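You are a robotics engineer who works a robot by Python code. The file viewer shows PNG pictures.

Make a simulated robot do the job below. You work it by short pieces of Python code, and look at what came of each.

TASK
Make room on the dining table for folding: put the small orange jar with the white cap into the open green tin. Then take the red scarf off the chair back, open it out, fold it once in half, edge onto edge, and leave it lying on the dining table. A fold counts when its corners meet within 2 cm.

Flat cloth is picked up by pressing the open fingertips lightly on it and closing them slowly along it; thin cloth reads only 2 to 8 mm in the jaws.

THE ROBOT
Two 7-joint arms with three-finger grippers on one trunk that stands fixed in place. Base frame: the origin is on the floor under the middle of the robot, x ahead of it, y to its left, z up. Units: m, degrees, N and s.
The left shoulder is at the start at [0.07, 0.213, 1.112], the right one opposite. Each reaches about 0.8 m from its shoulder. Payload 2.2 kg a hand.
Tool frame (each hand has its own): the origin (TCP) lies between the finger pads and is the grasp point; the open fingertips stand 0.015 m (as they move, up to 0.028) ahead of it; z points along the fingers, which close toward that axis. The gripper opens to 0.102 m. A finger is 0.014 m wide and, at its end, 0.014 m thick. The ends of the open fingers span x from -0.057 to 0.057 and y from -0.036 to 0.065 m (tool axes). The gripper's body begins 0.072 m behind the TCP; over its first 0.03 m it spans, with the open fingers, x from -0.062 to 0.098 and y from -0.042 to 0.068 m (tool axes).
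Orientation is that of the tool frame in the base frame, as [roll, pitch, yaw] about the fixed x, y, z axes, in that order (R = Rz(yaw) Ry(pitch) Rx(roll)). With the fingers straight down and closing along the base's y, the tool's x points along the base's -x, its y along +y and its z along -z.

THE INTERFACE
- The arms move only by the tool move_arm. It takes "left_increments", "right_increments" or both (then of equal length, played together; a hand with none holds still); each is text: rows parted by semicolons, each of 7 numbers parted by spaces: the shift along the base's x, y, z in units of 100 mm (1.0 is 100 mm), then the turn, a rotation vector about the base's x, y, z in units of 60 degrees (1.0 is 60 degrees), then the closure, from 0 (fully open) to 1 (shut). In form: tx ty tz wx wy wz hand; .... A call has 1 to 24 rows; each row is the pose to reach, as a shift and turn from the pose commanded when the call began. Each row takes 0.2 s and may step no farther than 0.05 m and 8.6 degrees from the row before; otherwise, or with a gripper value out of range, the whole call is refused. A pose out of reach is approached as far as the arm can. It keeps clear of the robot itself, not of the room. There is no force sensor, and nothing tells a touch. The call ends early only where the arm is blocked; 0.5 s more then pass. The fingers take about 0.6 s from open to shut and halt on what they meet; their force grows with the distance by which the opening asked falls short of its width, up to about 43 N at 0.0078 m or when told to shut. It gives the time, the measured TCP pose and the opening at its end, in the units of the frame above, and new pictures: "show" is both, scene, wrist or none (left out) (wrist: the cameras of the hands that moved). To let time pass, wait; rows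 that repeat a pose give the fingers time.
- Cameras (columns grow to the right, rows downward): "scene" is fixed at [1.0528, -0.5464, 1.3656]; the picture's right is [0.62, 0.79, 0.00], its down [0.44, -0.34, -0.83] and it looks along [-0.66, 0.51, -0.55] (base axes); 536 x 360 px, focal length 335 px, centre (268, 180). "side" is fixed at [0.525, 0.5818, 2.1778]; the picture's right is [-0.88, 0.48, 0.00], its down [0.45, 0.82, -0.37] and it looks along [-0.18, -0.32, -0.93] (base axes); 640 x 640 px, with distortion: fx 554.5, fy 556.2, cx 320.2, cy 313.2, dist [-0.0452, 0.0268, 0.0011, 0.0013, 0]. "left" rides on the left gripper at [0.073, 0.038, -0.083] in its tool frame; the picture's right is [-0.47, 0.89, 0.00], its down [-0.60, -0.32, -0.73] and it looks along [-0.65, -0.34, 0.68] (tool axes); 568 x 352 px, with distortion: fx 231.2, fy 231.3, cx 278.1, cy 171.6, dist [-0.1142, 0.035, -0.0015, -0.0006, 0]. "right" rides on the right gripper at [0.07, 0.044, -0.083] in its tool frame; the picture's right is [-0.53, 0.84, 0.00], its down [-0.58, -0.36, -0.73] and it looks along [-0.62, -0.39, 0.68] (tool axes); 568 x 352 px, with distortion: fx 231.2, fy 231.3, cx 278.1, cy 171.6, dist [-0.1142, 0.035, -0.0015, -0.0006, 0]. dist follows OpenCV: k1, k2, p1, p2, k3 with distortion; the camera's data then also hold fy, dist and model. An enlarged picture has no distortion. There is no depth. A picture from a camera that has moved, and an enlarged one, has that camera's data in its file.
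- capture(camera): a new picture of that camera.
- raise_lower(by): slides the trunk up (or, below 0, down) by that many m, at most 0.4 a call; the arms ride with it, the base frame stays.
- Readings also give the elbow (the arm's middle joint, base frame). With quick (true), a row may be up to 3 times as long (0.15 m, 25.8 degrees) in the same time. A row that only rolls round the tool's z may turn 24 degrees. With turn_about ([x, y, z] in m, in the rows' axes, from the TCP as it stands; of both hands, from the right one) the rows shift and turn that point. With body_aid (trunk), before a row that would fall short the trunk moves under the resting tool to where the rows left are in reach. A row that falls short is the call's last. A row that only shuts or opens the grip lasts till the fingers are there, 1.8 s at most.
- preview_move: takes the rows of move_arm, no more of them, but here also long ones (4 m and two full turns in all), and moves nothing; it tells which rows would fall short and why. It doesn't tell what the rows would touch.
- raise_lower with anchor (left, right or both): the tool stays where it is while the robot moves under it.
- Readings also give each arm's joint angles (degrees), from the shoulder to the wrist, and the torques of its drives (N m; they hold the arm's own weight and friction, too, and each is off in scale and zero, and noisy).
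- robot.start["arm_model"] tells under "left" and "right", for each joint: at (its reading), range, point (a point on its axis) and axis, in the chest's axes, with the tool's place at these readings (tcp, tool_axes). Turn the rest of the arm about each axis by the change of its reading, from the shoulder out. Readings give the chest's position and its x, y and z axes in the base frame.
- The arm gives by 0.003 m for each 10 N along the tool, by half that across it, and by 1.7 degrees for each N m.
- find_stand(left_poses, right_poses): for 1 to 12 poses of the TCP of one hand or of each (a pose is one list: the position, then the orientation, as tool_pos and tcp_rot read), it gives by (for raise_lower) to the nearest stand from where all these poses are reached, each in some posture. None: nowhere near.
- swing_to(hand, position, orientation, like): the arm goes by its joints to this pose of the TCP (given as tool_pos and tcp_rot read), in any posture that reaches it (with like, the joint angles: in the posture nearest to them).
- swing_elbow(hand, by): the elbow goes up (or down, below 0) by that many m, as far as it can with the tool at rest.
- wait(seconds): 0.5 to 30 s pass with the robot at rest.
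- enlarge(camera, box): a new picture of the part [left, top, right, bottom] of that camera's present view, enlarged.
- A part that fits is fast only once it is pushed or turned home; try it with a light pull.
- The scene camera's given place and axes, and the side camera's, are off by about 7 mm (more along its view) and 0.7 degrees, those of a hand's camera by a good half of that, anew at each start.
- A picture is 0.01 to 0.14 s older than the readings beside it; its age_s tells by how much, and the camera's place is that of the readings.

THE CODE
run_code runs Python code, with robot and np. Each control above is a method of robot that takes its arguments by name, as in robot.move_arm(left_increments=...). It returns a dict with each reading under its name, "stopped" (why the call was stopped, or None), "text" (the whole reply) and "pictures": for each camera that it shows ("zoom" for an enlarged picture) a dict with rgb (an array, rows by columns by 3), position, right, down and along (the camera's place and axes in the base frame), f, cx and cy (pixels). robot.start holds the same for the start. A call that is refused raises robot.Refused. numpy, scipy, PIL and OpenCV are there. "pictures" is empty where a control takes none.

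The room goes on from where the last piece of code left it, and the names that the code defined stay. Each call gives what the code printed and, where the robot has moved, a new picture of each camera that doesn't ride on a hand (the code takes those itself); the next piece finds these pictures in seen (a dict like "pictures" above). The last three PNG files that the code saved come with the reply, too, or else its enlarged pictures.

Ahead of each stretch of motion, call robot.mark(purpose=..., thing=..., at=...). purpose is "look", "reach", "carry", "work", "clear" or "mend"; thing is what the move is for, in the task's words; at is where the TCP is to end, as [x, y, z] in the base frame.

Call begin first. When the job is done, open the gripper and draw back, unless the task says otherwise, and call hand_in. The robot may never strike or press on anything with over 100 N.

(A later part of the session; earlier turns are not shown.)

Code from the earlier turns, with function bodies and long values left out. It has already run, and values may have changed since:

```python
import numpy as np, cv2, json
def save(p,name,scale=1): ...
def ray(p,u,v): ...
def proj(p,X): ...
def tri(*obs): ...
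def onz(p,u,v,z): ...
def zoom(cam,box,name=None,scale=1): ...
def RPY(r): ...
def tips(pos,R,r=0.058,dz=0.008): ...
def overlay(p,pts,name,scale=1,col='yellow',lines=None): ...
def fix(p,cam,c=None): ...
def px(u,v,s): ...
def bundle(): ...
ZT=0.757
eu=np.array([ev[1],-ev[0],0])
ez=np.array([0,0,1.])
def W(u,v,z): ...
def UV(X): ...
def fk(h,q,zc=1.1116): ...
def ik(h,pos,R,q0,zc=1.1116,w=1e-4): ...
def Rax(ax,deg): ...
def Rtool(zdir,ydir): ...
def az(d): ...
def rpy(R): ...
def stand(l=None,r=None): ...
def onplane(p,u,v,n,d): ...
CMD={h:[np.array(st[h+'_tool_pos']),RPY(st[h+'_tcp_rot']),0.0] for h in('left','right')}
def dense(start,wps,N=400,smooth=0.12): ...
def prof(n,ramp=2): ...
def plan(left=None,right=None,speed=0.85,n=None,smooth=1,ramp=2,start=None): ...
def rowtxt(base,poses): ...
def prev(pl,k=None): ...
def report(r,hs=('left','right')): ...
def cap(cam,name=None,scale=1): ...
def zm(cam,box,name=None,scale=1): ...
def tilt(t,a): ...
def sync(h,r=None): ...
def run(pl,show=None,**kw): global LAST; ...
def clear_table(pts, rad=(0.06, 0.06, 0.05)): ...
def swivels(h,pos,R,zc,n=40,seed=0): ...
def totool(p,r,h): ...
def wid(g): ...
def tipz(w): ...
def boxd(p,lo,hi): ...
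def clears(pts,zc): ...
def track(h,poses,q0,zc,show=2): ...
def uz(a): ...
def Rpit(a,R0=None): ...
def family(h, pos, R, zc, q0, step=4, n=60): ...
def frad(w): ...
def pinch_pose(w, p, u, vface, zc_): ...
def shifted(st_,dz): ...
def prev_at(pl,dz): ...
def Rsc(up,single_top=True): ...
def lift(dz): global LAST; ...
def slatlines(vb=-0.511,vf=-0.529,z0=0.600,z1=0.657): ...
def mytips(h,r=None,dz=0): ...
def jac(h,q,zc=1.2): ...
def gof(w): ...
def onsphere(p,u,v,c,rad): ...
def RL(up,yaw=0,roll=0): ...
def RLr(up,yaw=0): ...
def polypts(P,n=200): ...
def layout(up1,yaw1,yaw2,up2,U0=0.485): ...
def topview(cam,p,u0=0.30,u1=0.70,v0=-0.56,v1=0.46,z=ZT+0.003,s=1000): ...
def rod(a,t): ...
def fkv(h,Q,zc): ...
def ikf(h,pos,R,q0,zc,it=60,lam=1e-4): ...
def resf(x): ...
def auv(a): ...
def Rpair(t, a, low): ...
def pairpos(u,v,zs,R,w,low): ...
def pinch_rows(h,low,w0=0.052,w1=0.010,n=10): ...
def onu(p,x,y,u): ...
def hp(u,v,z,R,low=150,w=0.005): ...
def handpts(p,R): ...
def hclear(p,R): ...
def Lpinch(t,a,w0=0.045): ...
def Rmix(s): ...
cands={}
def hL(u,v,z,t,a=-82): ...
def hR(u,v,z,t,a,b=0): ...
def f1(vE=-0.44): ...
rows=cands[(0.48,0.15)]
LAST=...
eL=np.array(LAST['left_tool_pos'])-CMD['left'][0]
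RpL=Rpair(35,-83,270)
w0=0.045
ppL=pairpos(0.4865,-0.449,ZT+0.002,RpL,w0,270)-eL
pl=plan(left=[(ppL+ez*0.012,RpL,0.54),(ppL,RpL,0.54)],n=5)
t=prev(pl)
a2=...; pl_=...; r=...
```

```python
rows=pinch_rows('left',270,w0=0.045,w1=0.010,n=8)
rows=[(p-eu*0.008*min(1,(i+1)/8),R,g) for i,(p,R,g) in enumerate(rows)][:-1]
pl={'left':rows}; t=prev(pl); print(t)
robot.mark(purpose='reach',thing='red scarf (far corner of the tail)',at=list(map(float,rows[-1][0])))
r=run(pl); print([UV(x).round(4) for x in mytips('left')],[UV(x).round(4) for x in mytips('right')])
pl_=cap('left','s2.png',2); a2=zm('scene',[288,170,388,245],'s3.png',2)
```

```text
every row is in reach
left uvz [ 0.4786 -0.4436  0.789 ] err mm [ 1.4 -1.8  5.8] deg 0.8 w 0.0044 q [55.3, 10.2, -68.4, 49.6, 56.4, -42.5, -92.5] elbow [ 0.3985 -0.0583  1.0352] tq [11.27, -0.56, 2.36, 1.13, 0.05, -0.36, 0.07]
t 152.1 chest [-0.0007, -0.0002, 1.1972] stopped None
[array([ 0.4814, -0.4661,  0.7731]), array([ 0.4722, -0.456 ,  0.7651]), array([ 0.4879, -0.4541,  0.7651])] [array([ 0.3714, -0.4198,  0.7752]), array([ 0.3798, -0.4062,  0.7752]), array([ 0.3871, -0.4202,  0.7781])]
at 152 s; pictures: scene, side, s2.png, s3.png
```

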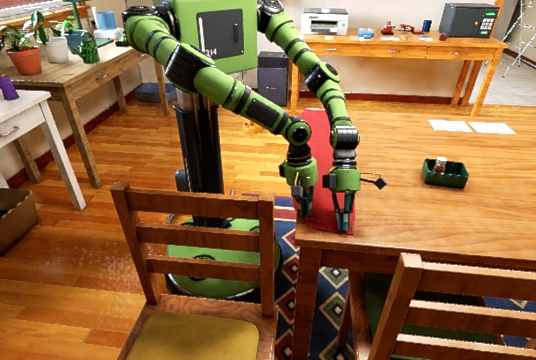

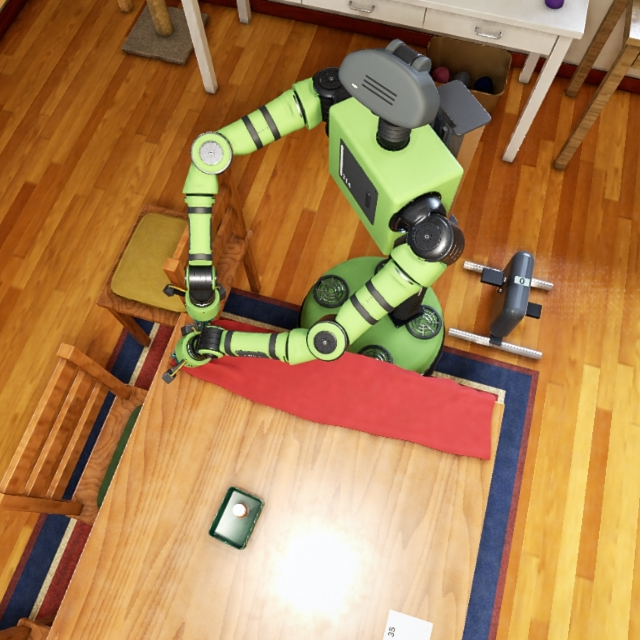

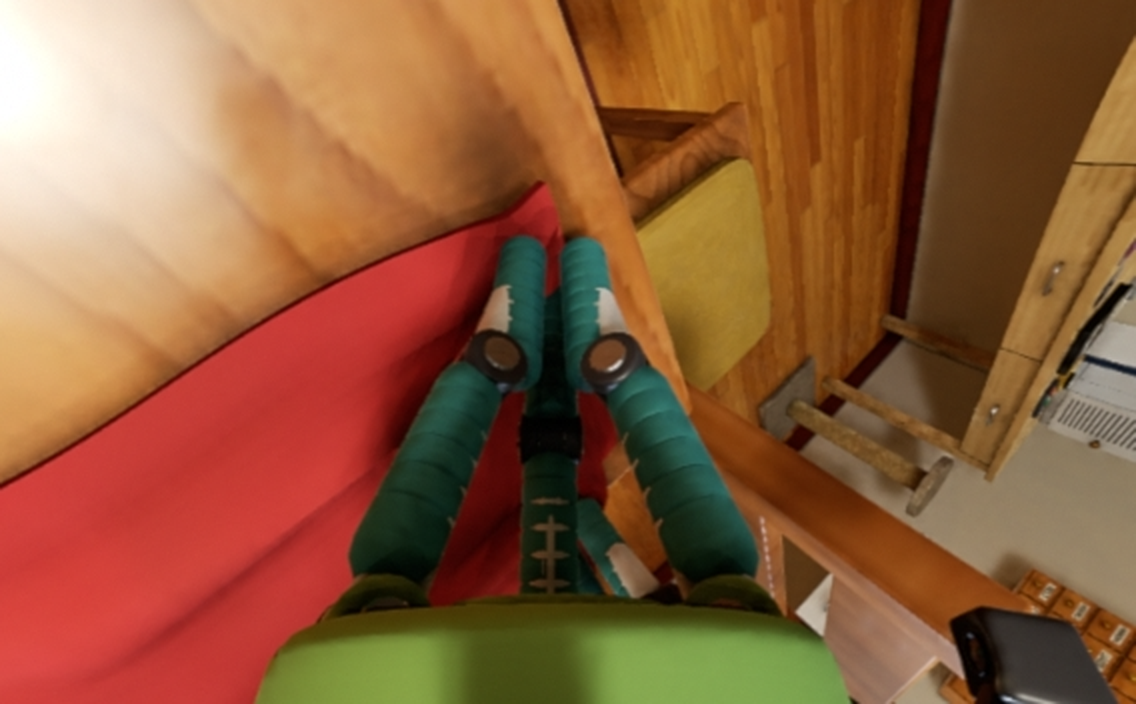

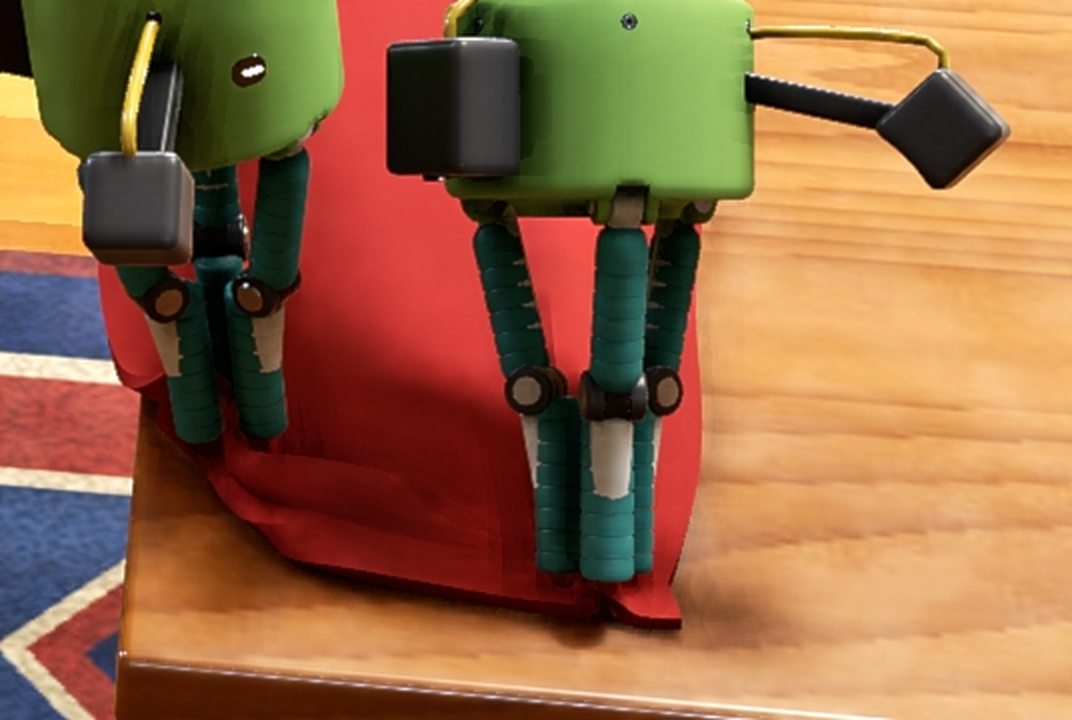

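```python
def hold(h):
    low={'left':270,'right':150}[h]; return UV(CMD[h][0]-pairpos(0,0,-0.007,CMD[h][1],0.005,low))
print(hold('left'),hold('right'))
SEP=0.096
def both(u,v,z,tl,al,tr,ar,br,slant=0):
    # right hold at (u,v,z); left one is SEP across and 0.04 further along the sheet; slant>0: sheet trails toward +v
    s=np.radians(slant)
    return hL(u+SEP,v-0.04*np.sin(s),z+0.04*np.cos(s),tl,al),hR(u,v,z,tr,ar,br)
def mk(W_,**kw):
    return plan(left=[w[0] for w in W_],right=[w[1] for w in W_],**kw)
def dist(pl):
    return [round(float(np.linalg.norm(a[0]-pairpos(0,0,-0.007,a[1],0.005,270)-b[0]+pairpos(0,0,-0.007,b[1],0.005,150))),3) for a,b in zip(pl['left'],pl['right'])]
dz=0.12
st={h:[CMD[h][0]+ez*dz,CMD[h][1],1] for h in CMD}
up=[both(0.40,-0.425,1.02,42,-83,24,-15,0,30),both(0.422,-0.44,1.30,55,-83,45,-10,0,12),both(0.43,-0.445,1.585,78,-83,68,-5,0,0)]
plU=mk(up,start=st,n=20); print(prev_at(plU,dz)); print(dist(plU))
dn=[both(0.43,-0.23,1.385,60,-80,48,8,30,-8),both(0.43,-0.02,1.18,42,-72,25,12,55,-5)]
plD=mk(dn,start={h:list(plU[h][-1]) for h in plU},n=18); print(prev_at({h:plU[h]+plD[h] for h in plU},dz)); print(dist(plD))
zc=LAST['chest position'][2]
track('left',plU['left']+plD['left'],LAST['left_joint angles'],zc+dz,show=4); track('right',plU['right']+plD['right'],LAST['right_joint angles'],zc+dz,show=4)
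def hh(a,b):
    A=handpts(a[0],a[1]);B=handpts(b[0],b[1]); return round(float(np.linalg.norm(A[:,None]-B[None],axis=2).min()),3)
print([hh(a,b) for a,b in zip(plU['left']+plD['left'],plU['right']+plD['right'])])
```

```text
[ 0.4797 -0.4484  0.7647] [ 0.372 -0.414  0.785]
every row is in reach
[0.112, 0.107, 0.1, 0.095, 0.094, 0.093, 0.093, 0.094, 0.095, 0.096, 0.097, 0.097, 0.097, 0.098, 0.099, 0.1, 0.101, 0.102, 0.103, 0.104]
every row is in reach
[0.104, 0.104, 0.105, 0.105, 0.105, 0.105, 0.106, 0.106, 0.106, 0.106, 0.106, 0.106, 0.105, 0.105, 0.105, 0.104, 0.104, 0.104]
1 [ 0.48  -0.441  0.917] [ 56.  12. -68.  53.  56. -44. -91.] e 0.0 elb [ 0.406 -0.052  1.156] {'chair': 0.261, 'table': 0.283, 'chest': 0.072}
5 [ 0.494 -0.436  1.065] [ 63.  23. -63.  76.  57. -56. -81.] e 0.0 elb [ 0.453 -0.017  1.2  ] {'chair': 0.373, 'table': 0.383, 'chest': 0.102}
9 [ 0.509 -0.436  1.227] [ 76.  26. -56.  81.  64. -65. -80.] e 0.0 elb [ 0.473 -0.017  1.262] {'chair': 0.501, 'table': 0.445, 'chest': 0.113}
13 [ 0.518 -0.434  1.39 ] [ 90.  23. -50.  74.  70. -71. -83.] e 0.0 elb [ 0.472 -0.031  1.336] {'chair': 0.599, 'table': 0.515, 'chest': 0.11}
17 [ 0.522 -0.429  1.552] [105.  17. -44.  56.  72. -68. -90.] e 0.0 elb [ 0.446 -0.047  1.415] {'chair': 0.64, 'table': 0.531, 'chest': 0.094}
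21 [ 0.524 -0.418  1.626] [114.  13. -41.  44.  74. -66. -96.] e 0.0 elb [ 0.422 -0.05   1.458] {'chair': 0.661, 'table': 0.531, 'chest': 0.081}
25 [ 0.524 -0.319  1.538] [100.  35. -40.  82.  77. -78. -80.] e 0.0 elb [0.488 0.036 1.383] {'chair': 0.672, 'table': 0.529, 'chest': 0.131}
29 [ 0.524 -0.213  1.44 ] [ 86.  56. -34. 106.  88. -82. -76.] e 0.0 elb [0.5   0.144 1.328] {'chair': 0.682, 'table': 0.51, 'chest': 0.166}
33 [ 0.523 -0.109  1.34 ] [ 68.  87. -32. 123. 102. -69. -81.] e 0.0 elb [0.44  0.286 1.327] {'chair': 0.682, 'table': 0.51, 'chest': 0.197}
37 [ 0.523 -0.016  1.246] [ 67. 113. -54. 131. 112. -52. -98.] e 0.0 elb [0.342 0.364 1.371] {'chair': 0.682, 'table': 0.531, 'chest': 0.189}
38 [ 0.523 -0.008  1.237] [ 67. 115. -56. 132. 112. -52. -99.] e 0.0 elb [0.335 0.367 1.373] {'chair': 0.682, 'table': 0.531, 'chest': 0.187}
1 [ 0.376 -0.415  0.937] [  88.    9. -123.   72.  -93.   49.   84.] e 0.0 elb [ 0.096 -0.429  1.289] {'chair': 0.22, 'table': 0.338, 'chest': 0.082}
5 [ 0.399 -0.426  1.069] [ 101.   19. -117.   87.  -97.   47.   74.] e 0.0 elb [ 0.052 -0.459  1.36 ] {'chair': 0.324, 'table': 0.456, 'chest': 0.101}
9 [ 0.409 -0.435  1.22 ] [ 113.   26. -109.   93.  -92.   49.   69.] e 0.0 elb [ 0.008 -0.464  1.421] {'chair': 0.443, 'table': 0.586, 'chest': 0.11}
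13 [ 0.413 -0.439  1.37 ] [ 122.   29. -100.   89.  -84.   52.   59.] e 0.0 elb [-0.02  -0.455  1.461] {'chair': 0.458, 'table': 0.671, 'chest': 0.111}
17 [ 0.414 -0.443  1.521] [128.  27. -90.  73. -76.  55.  47.] e 0.0 elb [-0.02  -0.435  1.492] {'chair': 0.464, 'table': 0.671, 'chest': 0.101}
21 [ 0.414 -0.435  1.588] [130.  23. -85.  63. -72.  57.  41.] e 0.0 elb [-0.009 -0.418  1.507] {'chair': 0.464, 'table': 0.671, 'chest': 0.09}
25 [ 0.416 -0.34   1.497] [125.  26. -86.  83. -68.  52.  56.] e 0.0 elb [-0.012 -0.438  1.483] {'chair': 0.463, 'table': 0.671, 'chest': 0.101}
29 [ 0.419 -0.237  1.396] [117.  23. -87.  96. -65.  42.  67.] e 0.0 elb [ 0.016 -0.447  1.448] {'chair': 0.456, 'table': 0.671, 'chest': 0.1}
33 [ 0.422 -0.136  1.294] [106.  14. -91. 101. -66.  31.  71.] e 0.0 elb [ 0.072 -0.436  1.397] {'chair': 0.435, 'table': 0.599, 'chest': 0.087}
37 [ 0.426 -0.045  1.199] [ 89.   2. -93.  95. -65.  27.  63.] e 0.0 elb [ 0.128 -0.399  1.311] {'chair': 0.363, 'table': 0.49, 'chest': 0.067}
38 [ 0.426 -0.036  1.19 ] [ 87.   0. -93.  93. -65.  27.  62.] e 0.0 elb [ 0.132 -0.394  1.301] {'chair': 0.355, 'table': 0.479, 'chest': 0.064}
[0.027, 0.029, 0.032, 0.036, 0.042, 0.047, 0.053, 0.059, 0.064, 0.069, 0.075, 0.08, 0.086, 0.091, 0.096, 0.102, 0.107, 0.112, 0.115, 0.117, 0.117, 0.118, 0.119, 0.12, 0.121, 0.122, 0.123, 0.123, 0.124, 0.123, 0.123, 0.122, 0.121, 0.12, 0.119, 0.118, 0.118, 0.118]
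at 152 s; pictures: scene, side
```

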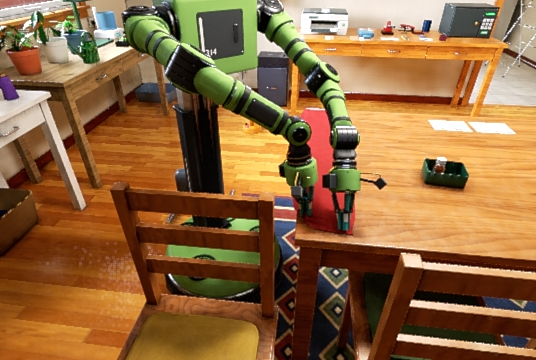

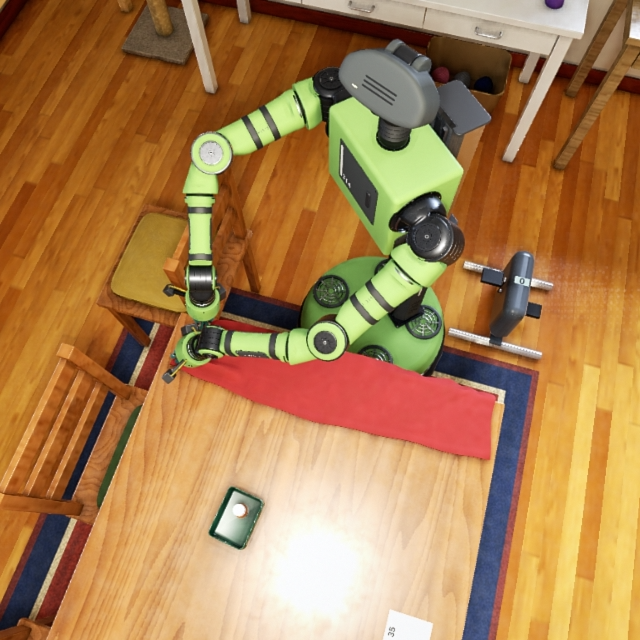

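```python
robot.mark(purpose='work',thing='red scarf (fold)',at=list(map(float,up[-1][0][0])))
r=lift(0.12)
if min(r['left_gripper_width'],r['right_gripper_width'])>0.002:
    pl=mk(up,n=22,ramp=3); t=prev(pl); print(t)
    if 'every row' in t: r=run(pl)
ps=zm('side',[40,200,400,560],'s1.png',1.4); pc=cap('scene','s2.png',2)
```

```text
left uvz [ 0.4769 -0.4418  0.9025] err mm [-1.  -1.7 -0.7] deg 0.1 w 0.0044 q [55.5, 10.3, -69.6, 49.4, 57.1, -42.5, -92.0] elbow [ 0.4003 -0.0575  1.1537] tq [17.37, -1.15, 5.07, 2.97, -0.07, 0.94, 0.11]
right uvz [ 0.3745 -0.413   0.921 ] err mm [ 0.5  2.3 -3.8] deg 0.1 w 0.0045 q [85.3, 7.4, -123.1, 68.3, -92.5, 49.3, 83.6] elbow [ 0.102  -0.4232  1.2766] tq [15.57, -1.0, 5.14, -1.41, -0.57, -0.41, -0.21]
t 154.2 chest [0.0009, 0.0, 1.3168] stopped None
every row is in reach
left uvz [ 0.522  -0.428   1.6346] err mm [-0.8 -1.9  1. ] deg 0.5 w 0.0044 q [115.7, 9.8, -40.0, 38.0, 72.9, -65.1, -98.8] elbow [ 0.4093 -0.0586  1.4652] tq [16.65, 0.59, 2.87, 2.36, 0.1, 1.86, 0.09]
right uvz [ 0.4148 -0.4419  1.5923] err mm [-0.6  1.8 -4.3] deg 0.4 w 0.0045 q [130.8, 22.4, -85.9, 61.6, -72.3, 56.4, 39.3] elbow [-0.0091 -0.4173  1.5071] tq [13.12, -0.79, 5.24, -2.49, -0.72, -1.93, -0.29]
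t 159.2 chest [0.0005, -0.0001, 1.3163] stopped None
at 160 s; pictures: scene, side, s1.png, s2.png
```

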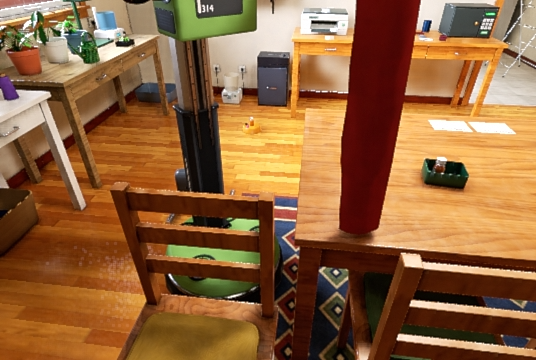

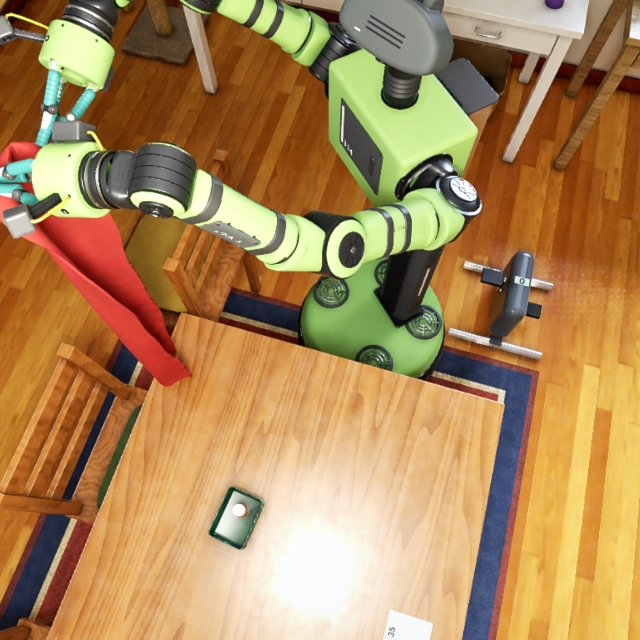

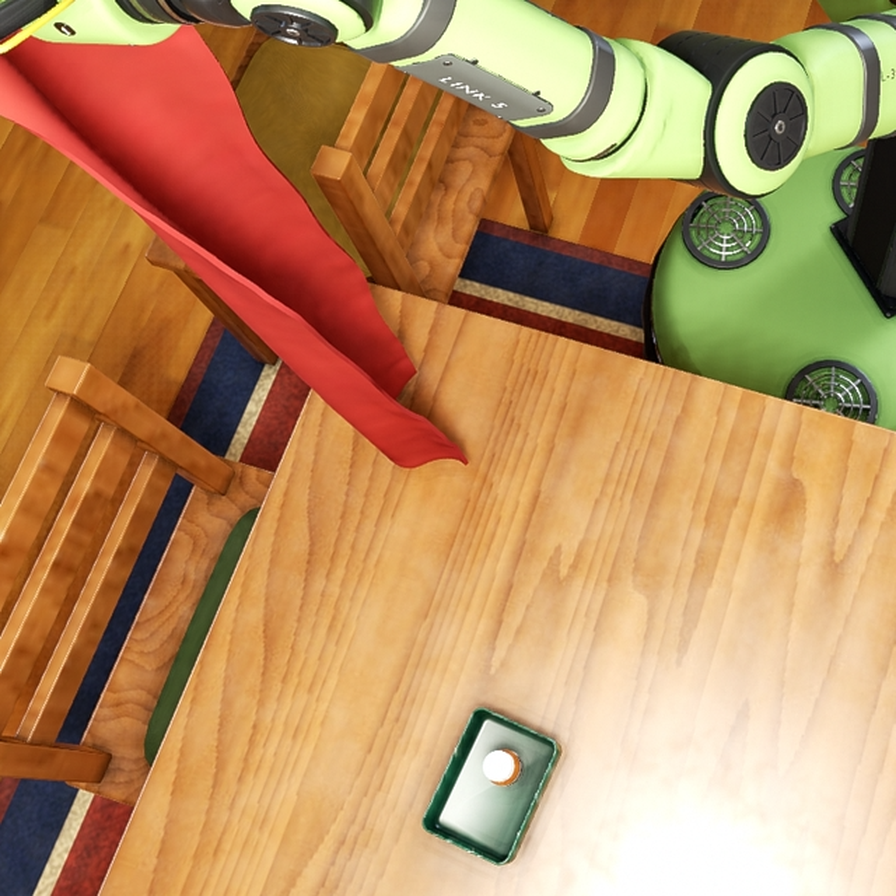

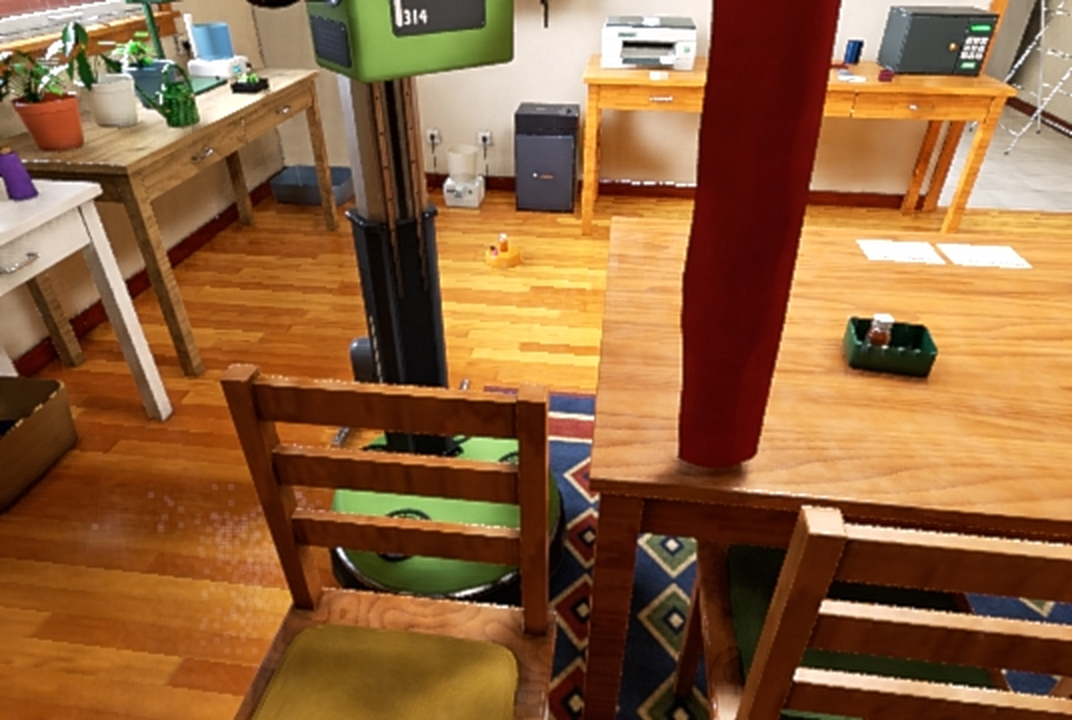

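```python
ps=zm('side',[0,100,300,400],'s1.png',1.5); pl_=cap('left','s2.png',2); pr_=cap('right','s3.png',2)
print(ps.get('age_s'))
```

```text
0.015
at 164 s; pictures: s1.png, s2.png, s3.png
```

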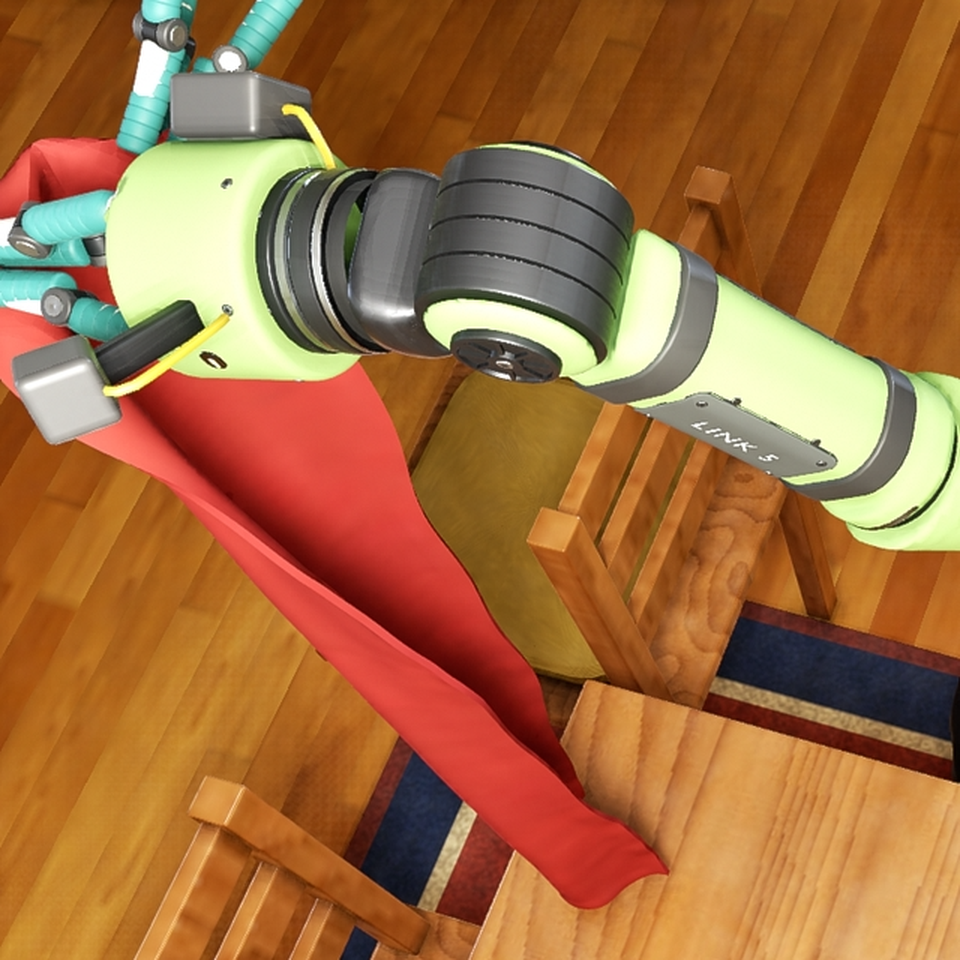

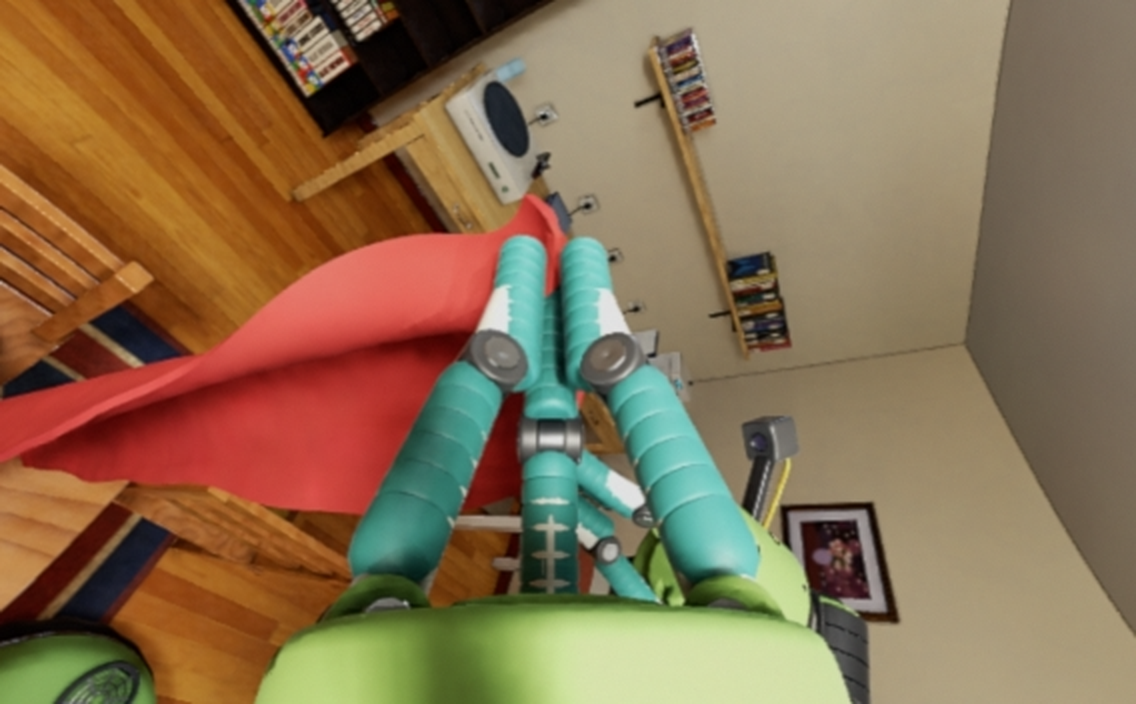

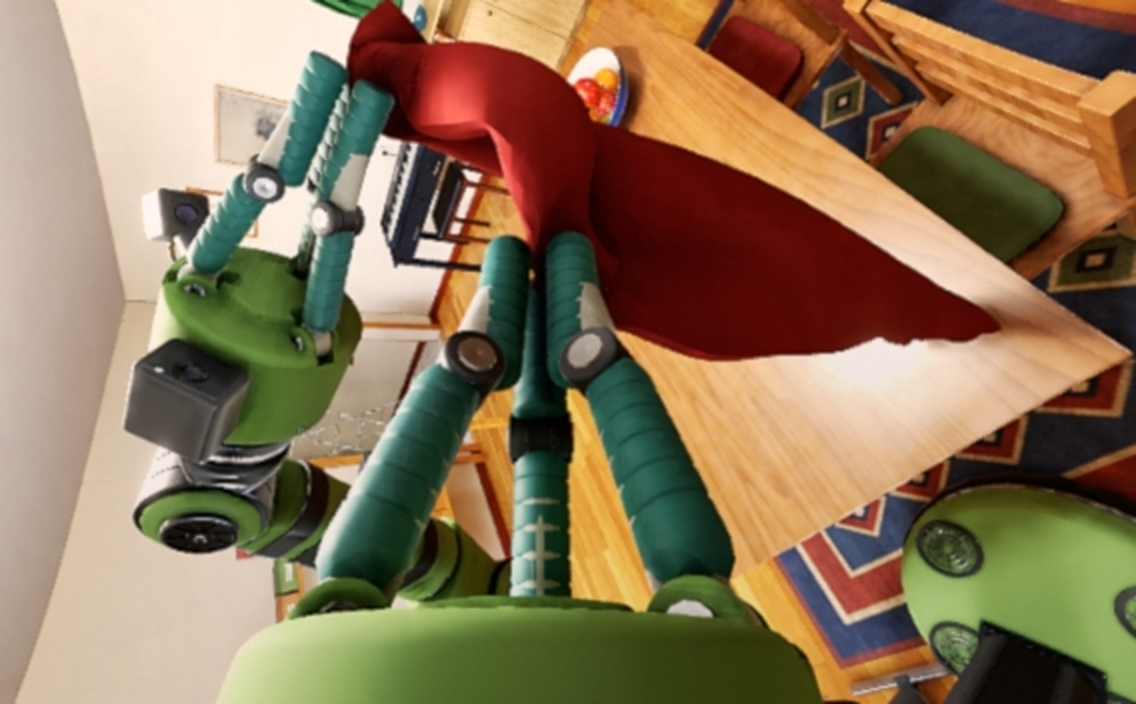

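```python
ims=[];ims2=[]
for i in range(4):
    a=zm('side',[120,310,227,417]); b=zm('scene',[315,185,405,245]); ims.append(cv2.resize(a['rgb'],(400,400))); ims2.append(cv2.resize(b['rgb'],(400,269)))
    r=robot.wait(seconds=0.7); print(r['time'])
save(np.vstack([np.hstack(ims),np.hstack(ims2)]),'s1.png')
```

```text
168.3
169.1
169.8
170.6
at 171 s; pictures: scene, side, s1.png
```

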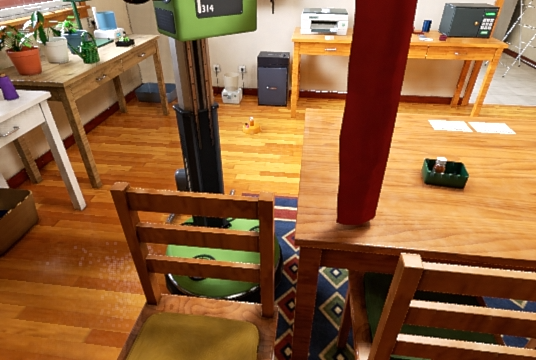

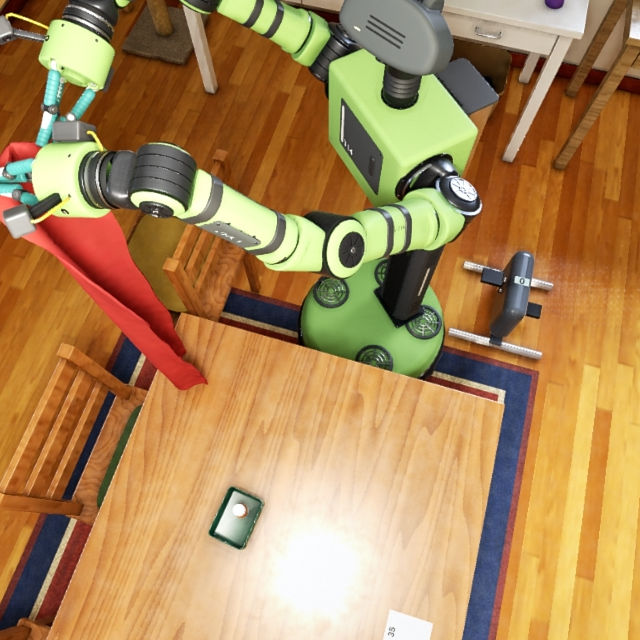

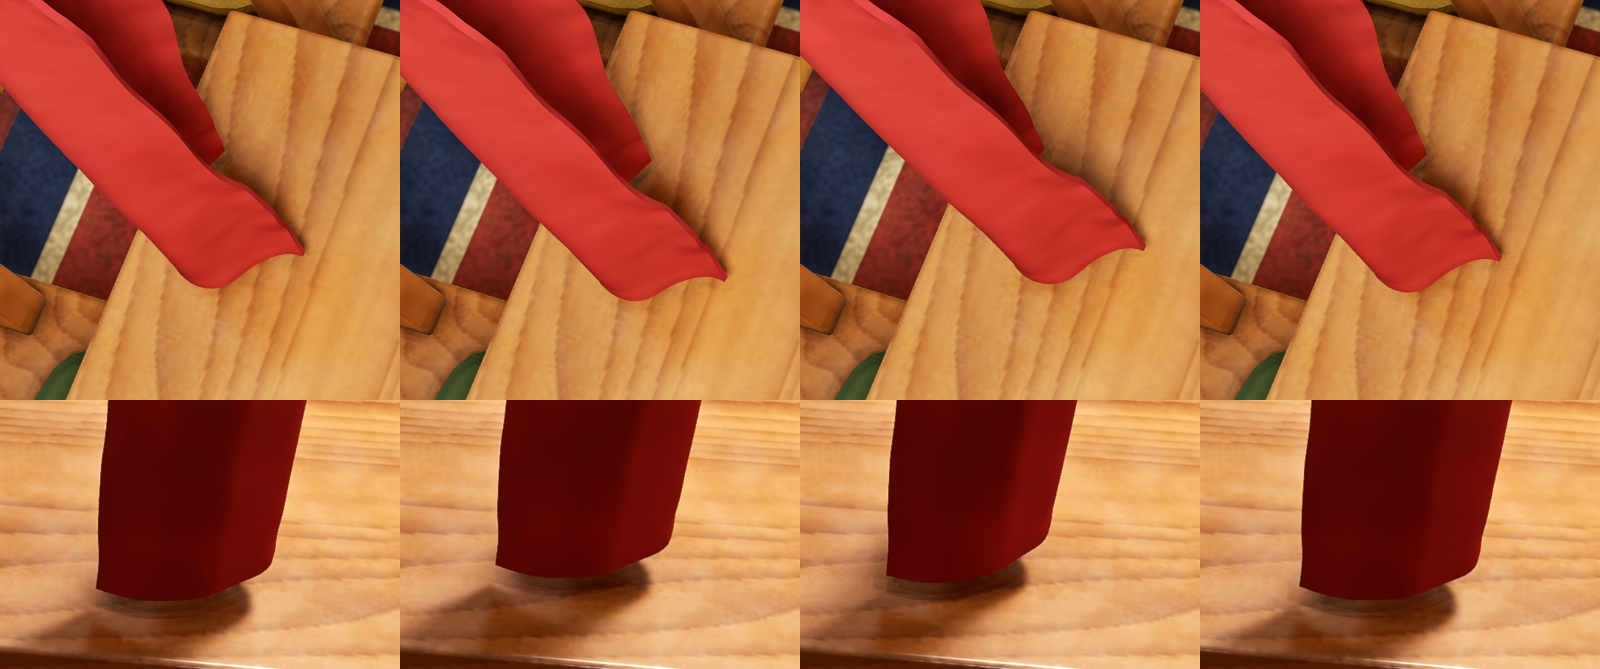

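```python
print('N',UV(onz(a,*px(1425-1200,160,400/640),0.78)),'F',UV(onz(a,*px(1501-1200,260,400/640),0.78)),'bend',UV(onz(a,*px(1405-1200,292,400/640),0.78)))
X,e=tri((a,*px(225,160,400/640)),(b,*px(100,187,400/536))); print(UV(X),e)
print(hold('left'),hold('right'))
pl=plan(right=[hR(0.419,-0.445,1.608,68,-5)],n=6,ramp=3); t=prev(pl); print(t)
robot.mark(purpose='work',thing='red scarf (fold)',at=list(map(float,pl['right'][-1][0])))
r=run(pl)
r=robot.wait(seconds=1.5)
ps=zm('side',[0,100,300,400],'s1.png',1.5); pl_=cap('left','s2.png',2); pr_=cap('right','s3.png',2)
```

```text
N [ 0.468  -0.4478  0.78  ] F [ 0.521  -0.3691  0.78  ] bend [ 0.5615 -0.4249  0.78  ]
[ 0.4633 -0.4515  0.7682] [0.0021, 0.0021]
[ 0.526 -0.445  1.625] [ 0.43  -0.445  1.585]
every row is in reach
right uvz [ 0.4037 -0.4427  1.615 ] err mm [-0.1  1.2 -4.6] deg 0.4 w 0.0045 q [132.5, 21.0, -84.4, 56.8, -70.7, 59.8, 36.6] elbow [-0.0088 -0.409   1.5178] tq [13.23, -0.88, 4.87, -2.56, -0.6, -1.94, -0.3]
t 175.5 chest [0.0004, -0.0002, 1.3163] stopped None
at 178 s; pictures: scene, side, s1.png, s2.png, s3.png
```

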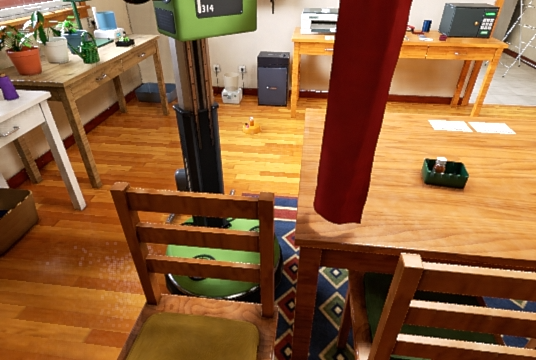

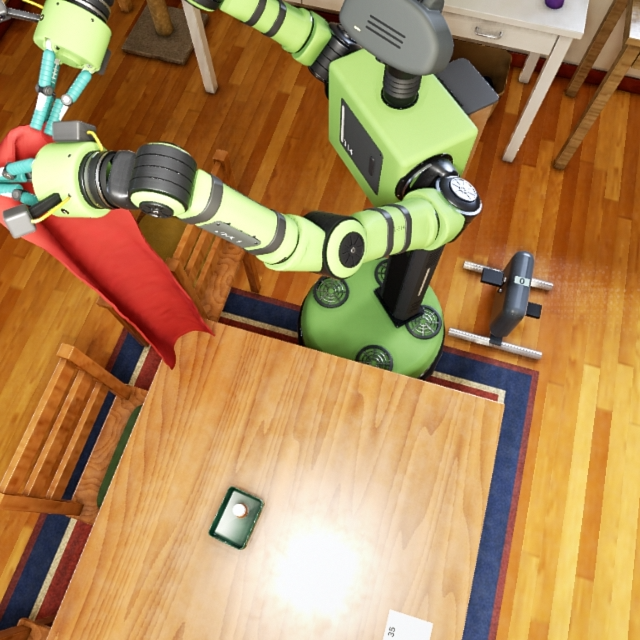

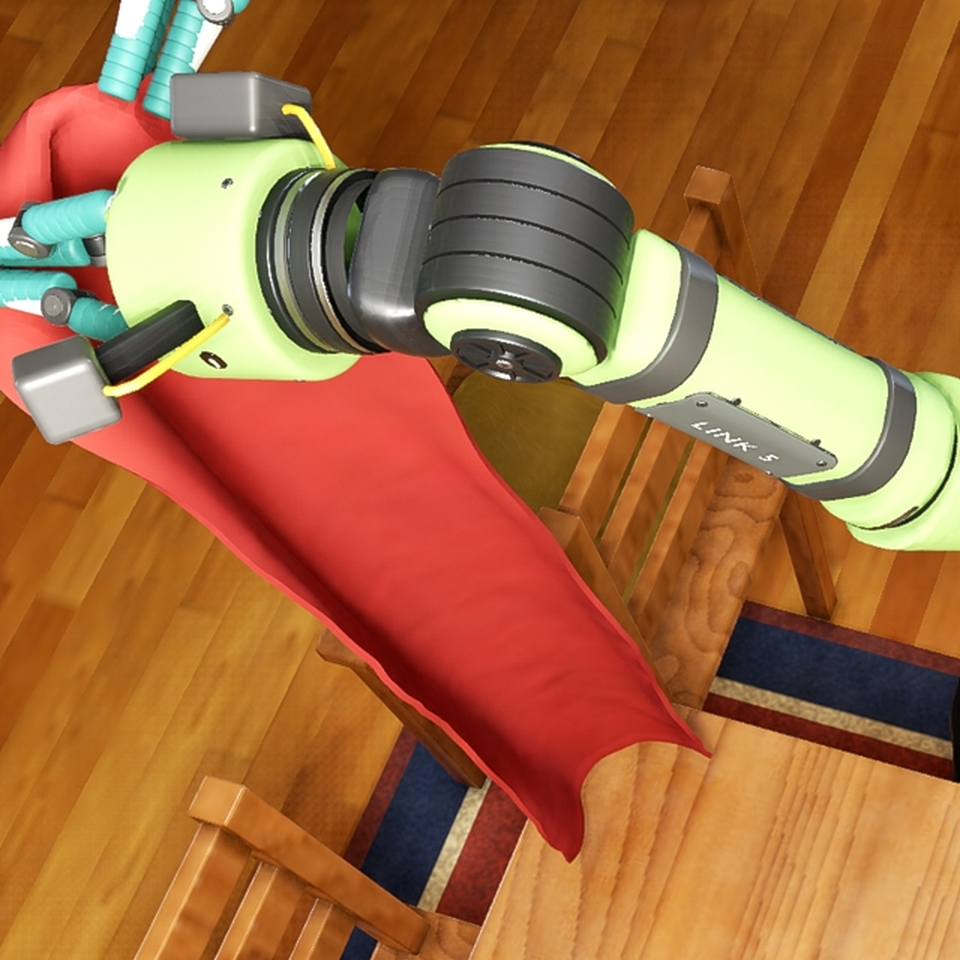

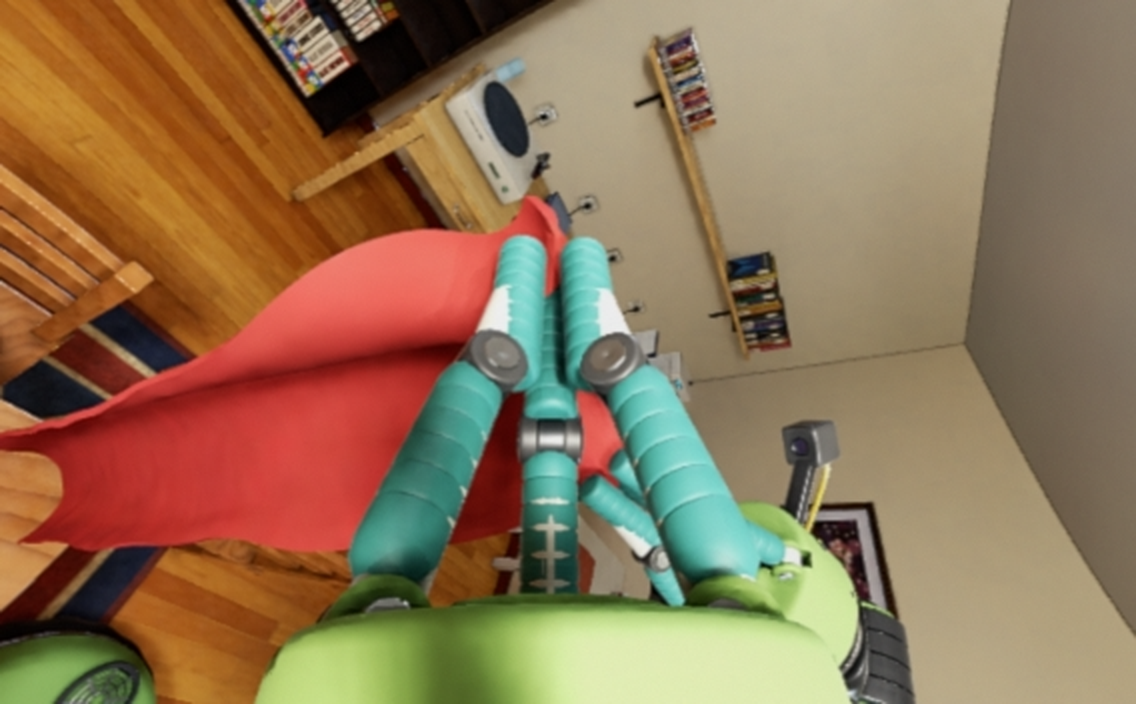

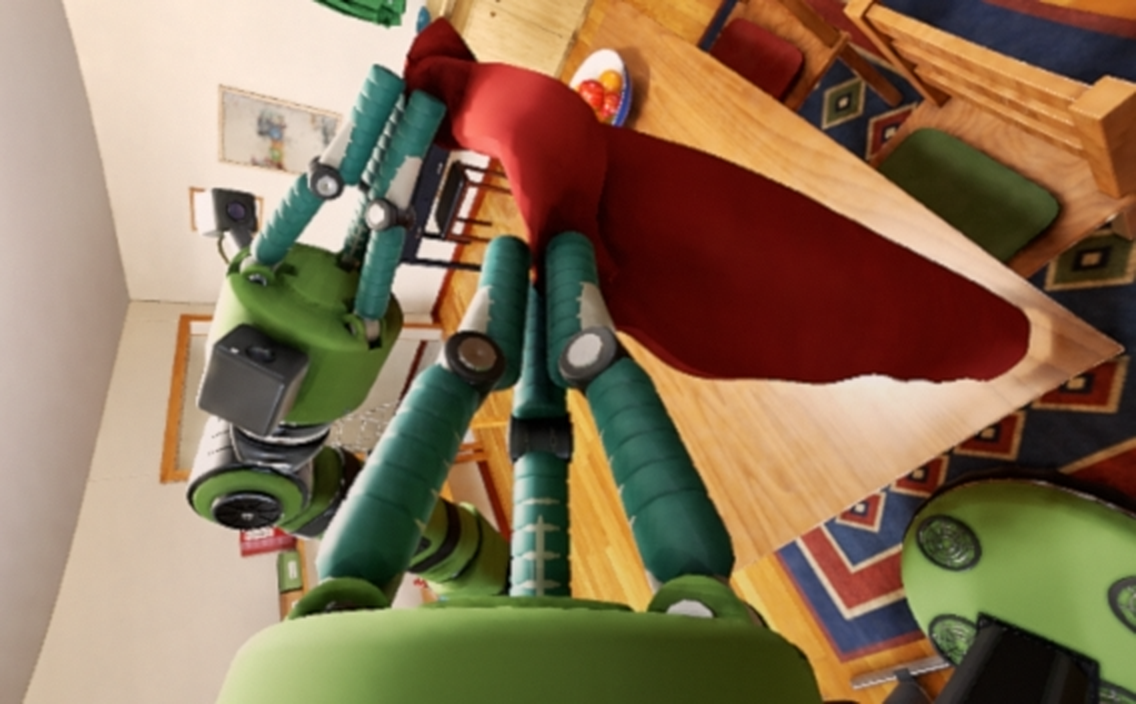

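```python
def watch(n=3,dt=0.7,box1=[130,290,237,397],box2=[300,185,390,245],name='s1.png'):
    ims=[];ims2=[];out=[]
    for i in range(n):
        a=zm('side',box1); b=zm('scene',box2); ims.append(cv2.resize(a['rgb'],(536,536))); ims2.append(b['rgb']); out.append((a,b))
        if i<n-1: robot.wait(seconds=dt)
    save(np.vstack([np.hstack(ims),np.hstack(ims2)]),name); return out
o=watch()
```

```text
at 183 s; pictures: scene, side, s1.png
```

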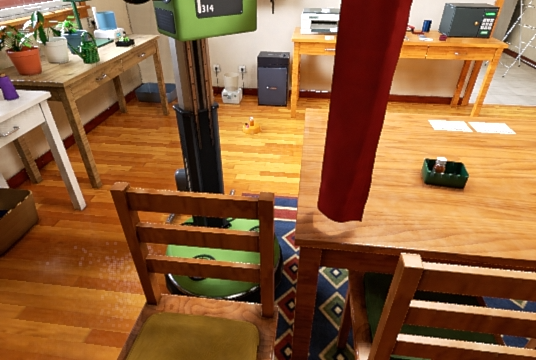

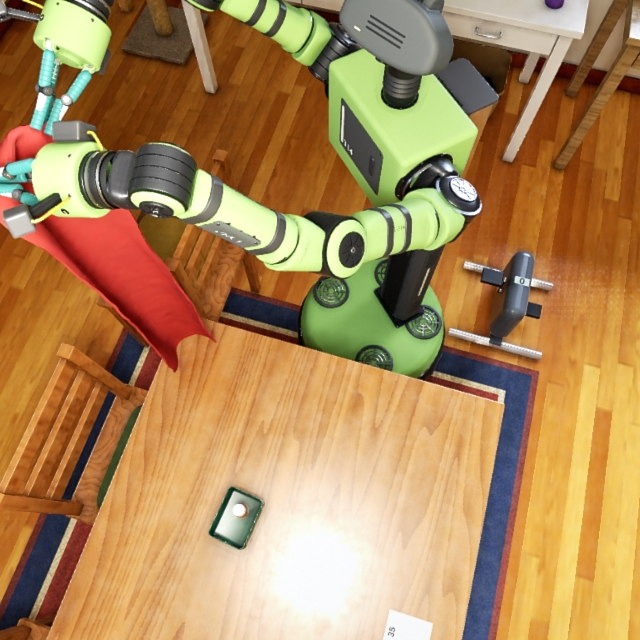

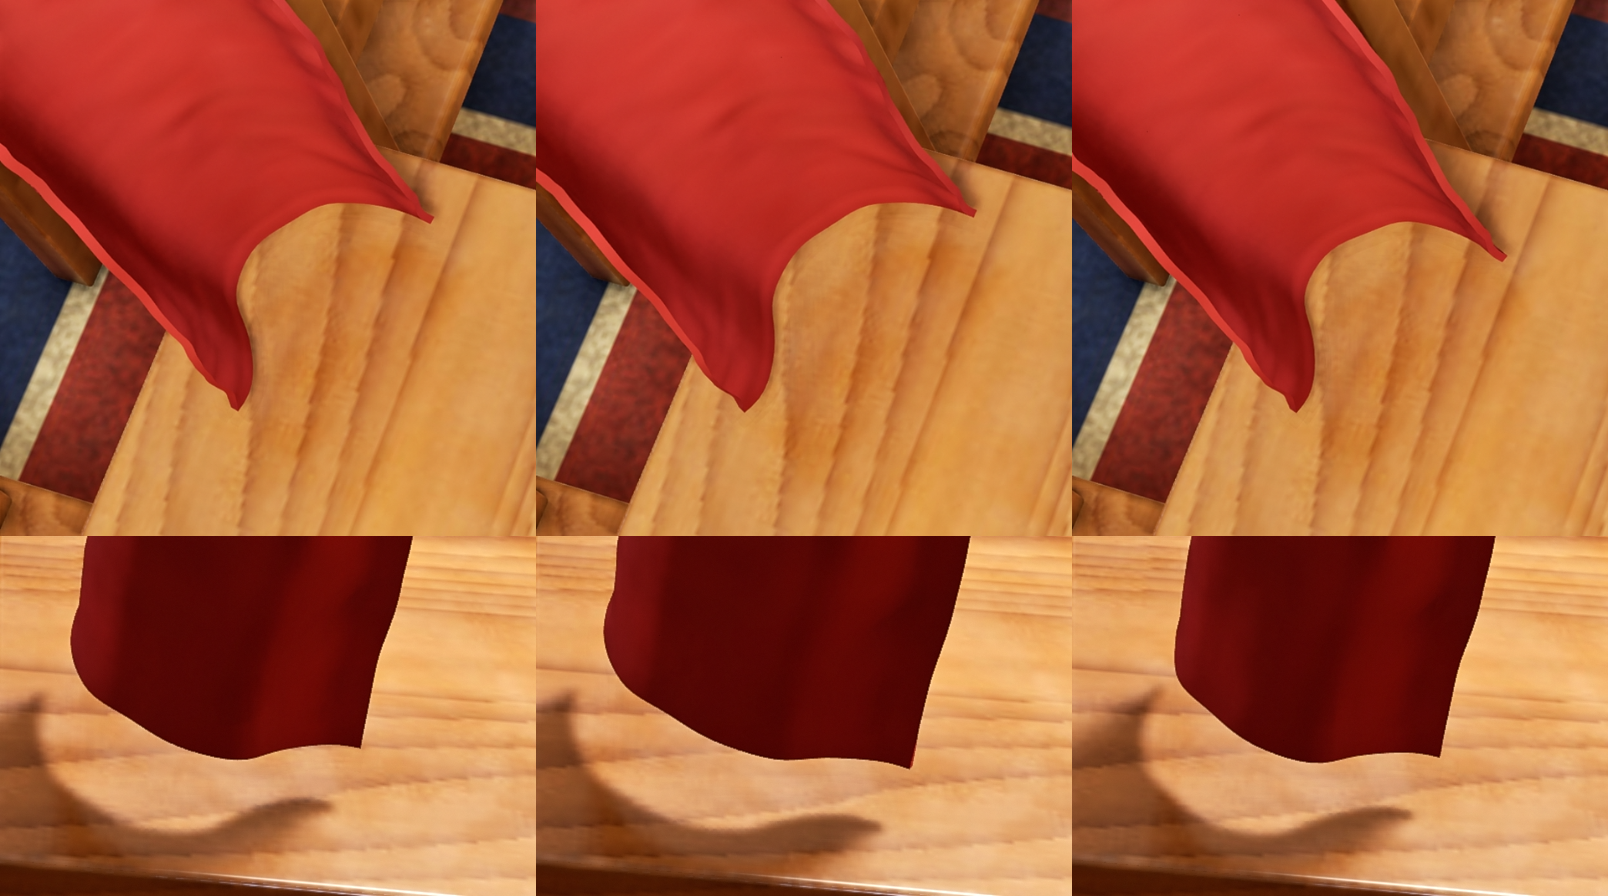

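```python
pl=plan(right=[hR(0.415,-0.445,1.598,68,-5)],n=4,ramp=2); t=prev(pl); print(t)
robot.mark(purpose='work',thing='red scarf (fold)',at=list(map(float,pl['right'][-1][0])))
r=run(pl)
r=robot.wait(seconds=2)
o=watch(); ps=zm('side',[0,100,300,400],'s2.png',1.5); pr_=cap('right','s3.png',2)
```

```text
every row is in reach
right uvz [ 0.4003 -0.4428  1.6051] err mm [ 0.4  1.5 -4.5] deg 0.3 w 0.0045 q [132.1, 23.3, -85.0, 61.2, -71.7, 58.4, 38.7] elbow [-0.0151 -0.415   1.5129] tq [12.95, -1.16, 4.94, -2.33, -0.63, -1.97, -0.31]
t 187.3 chest [0.0005, -0.0001, 1.3163] stopped None
at 192 s; pictures: scene, side, s1.png, s2.png, s3.png
```

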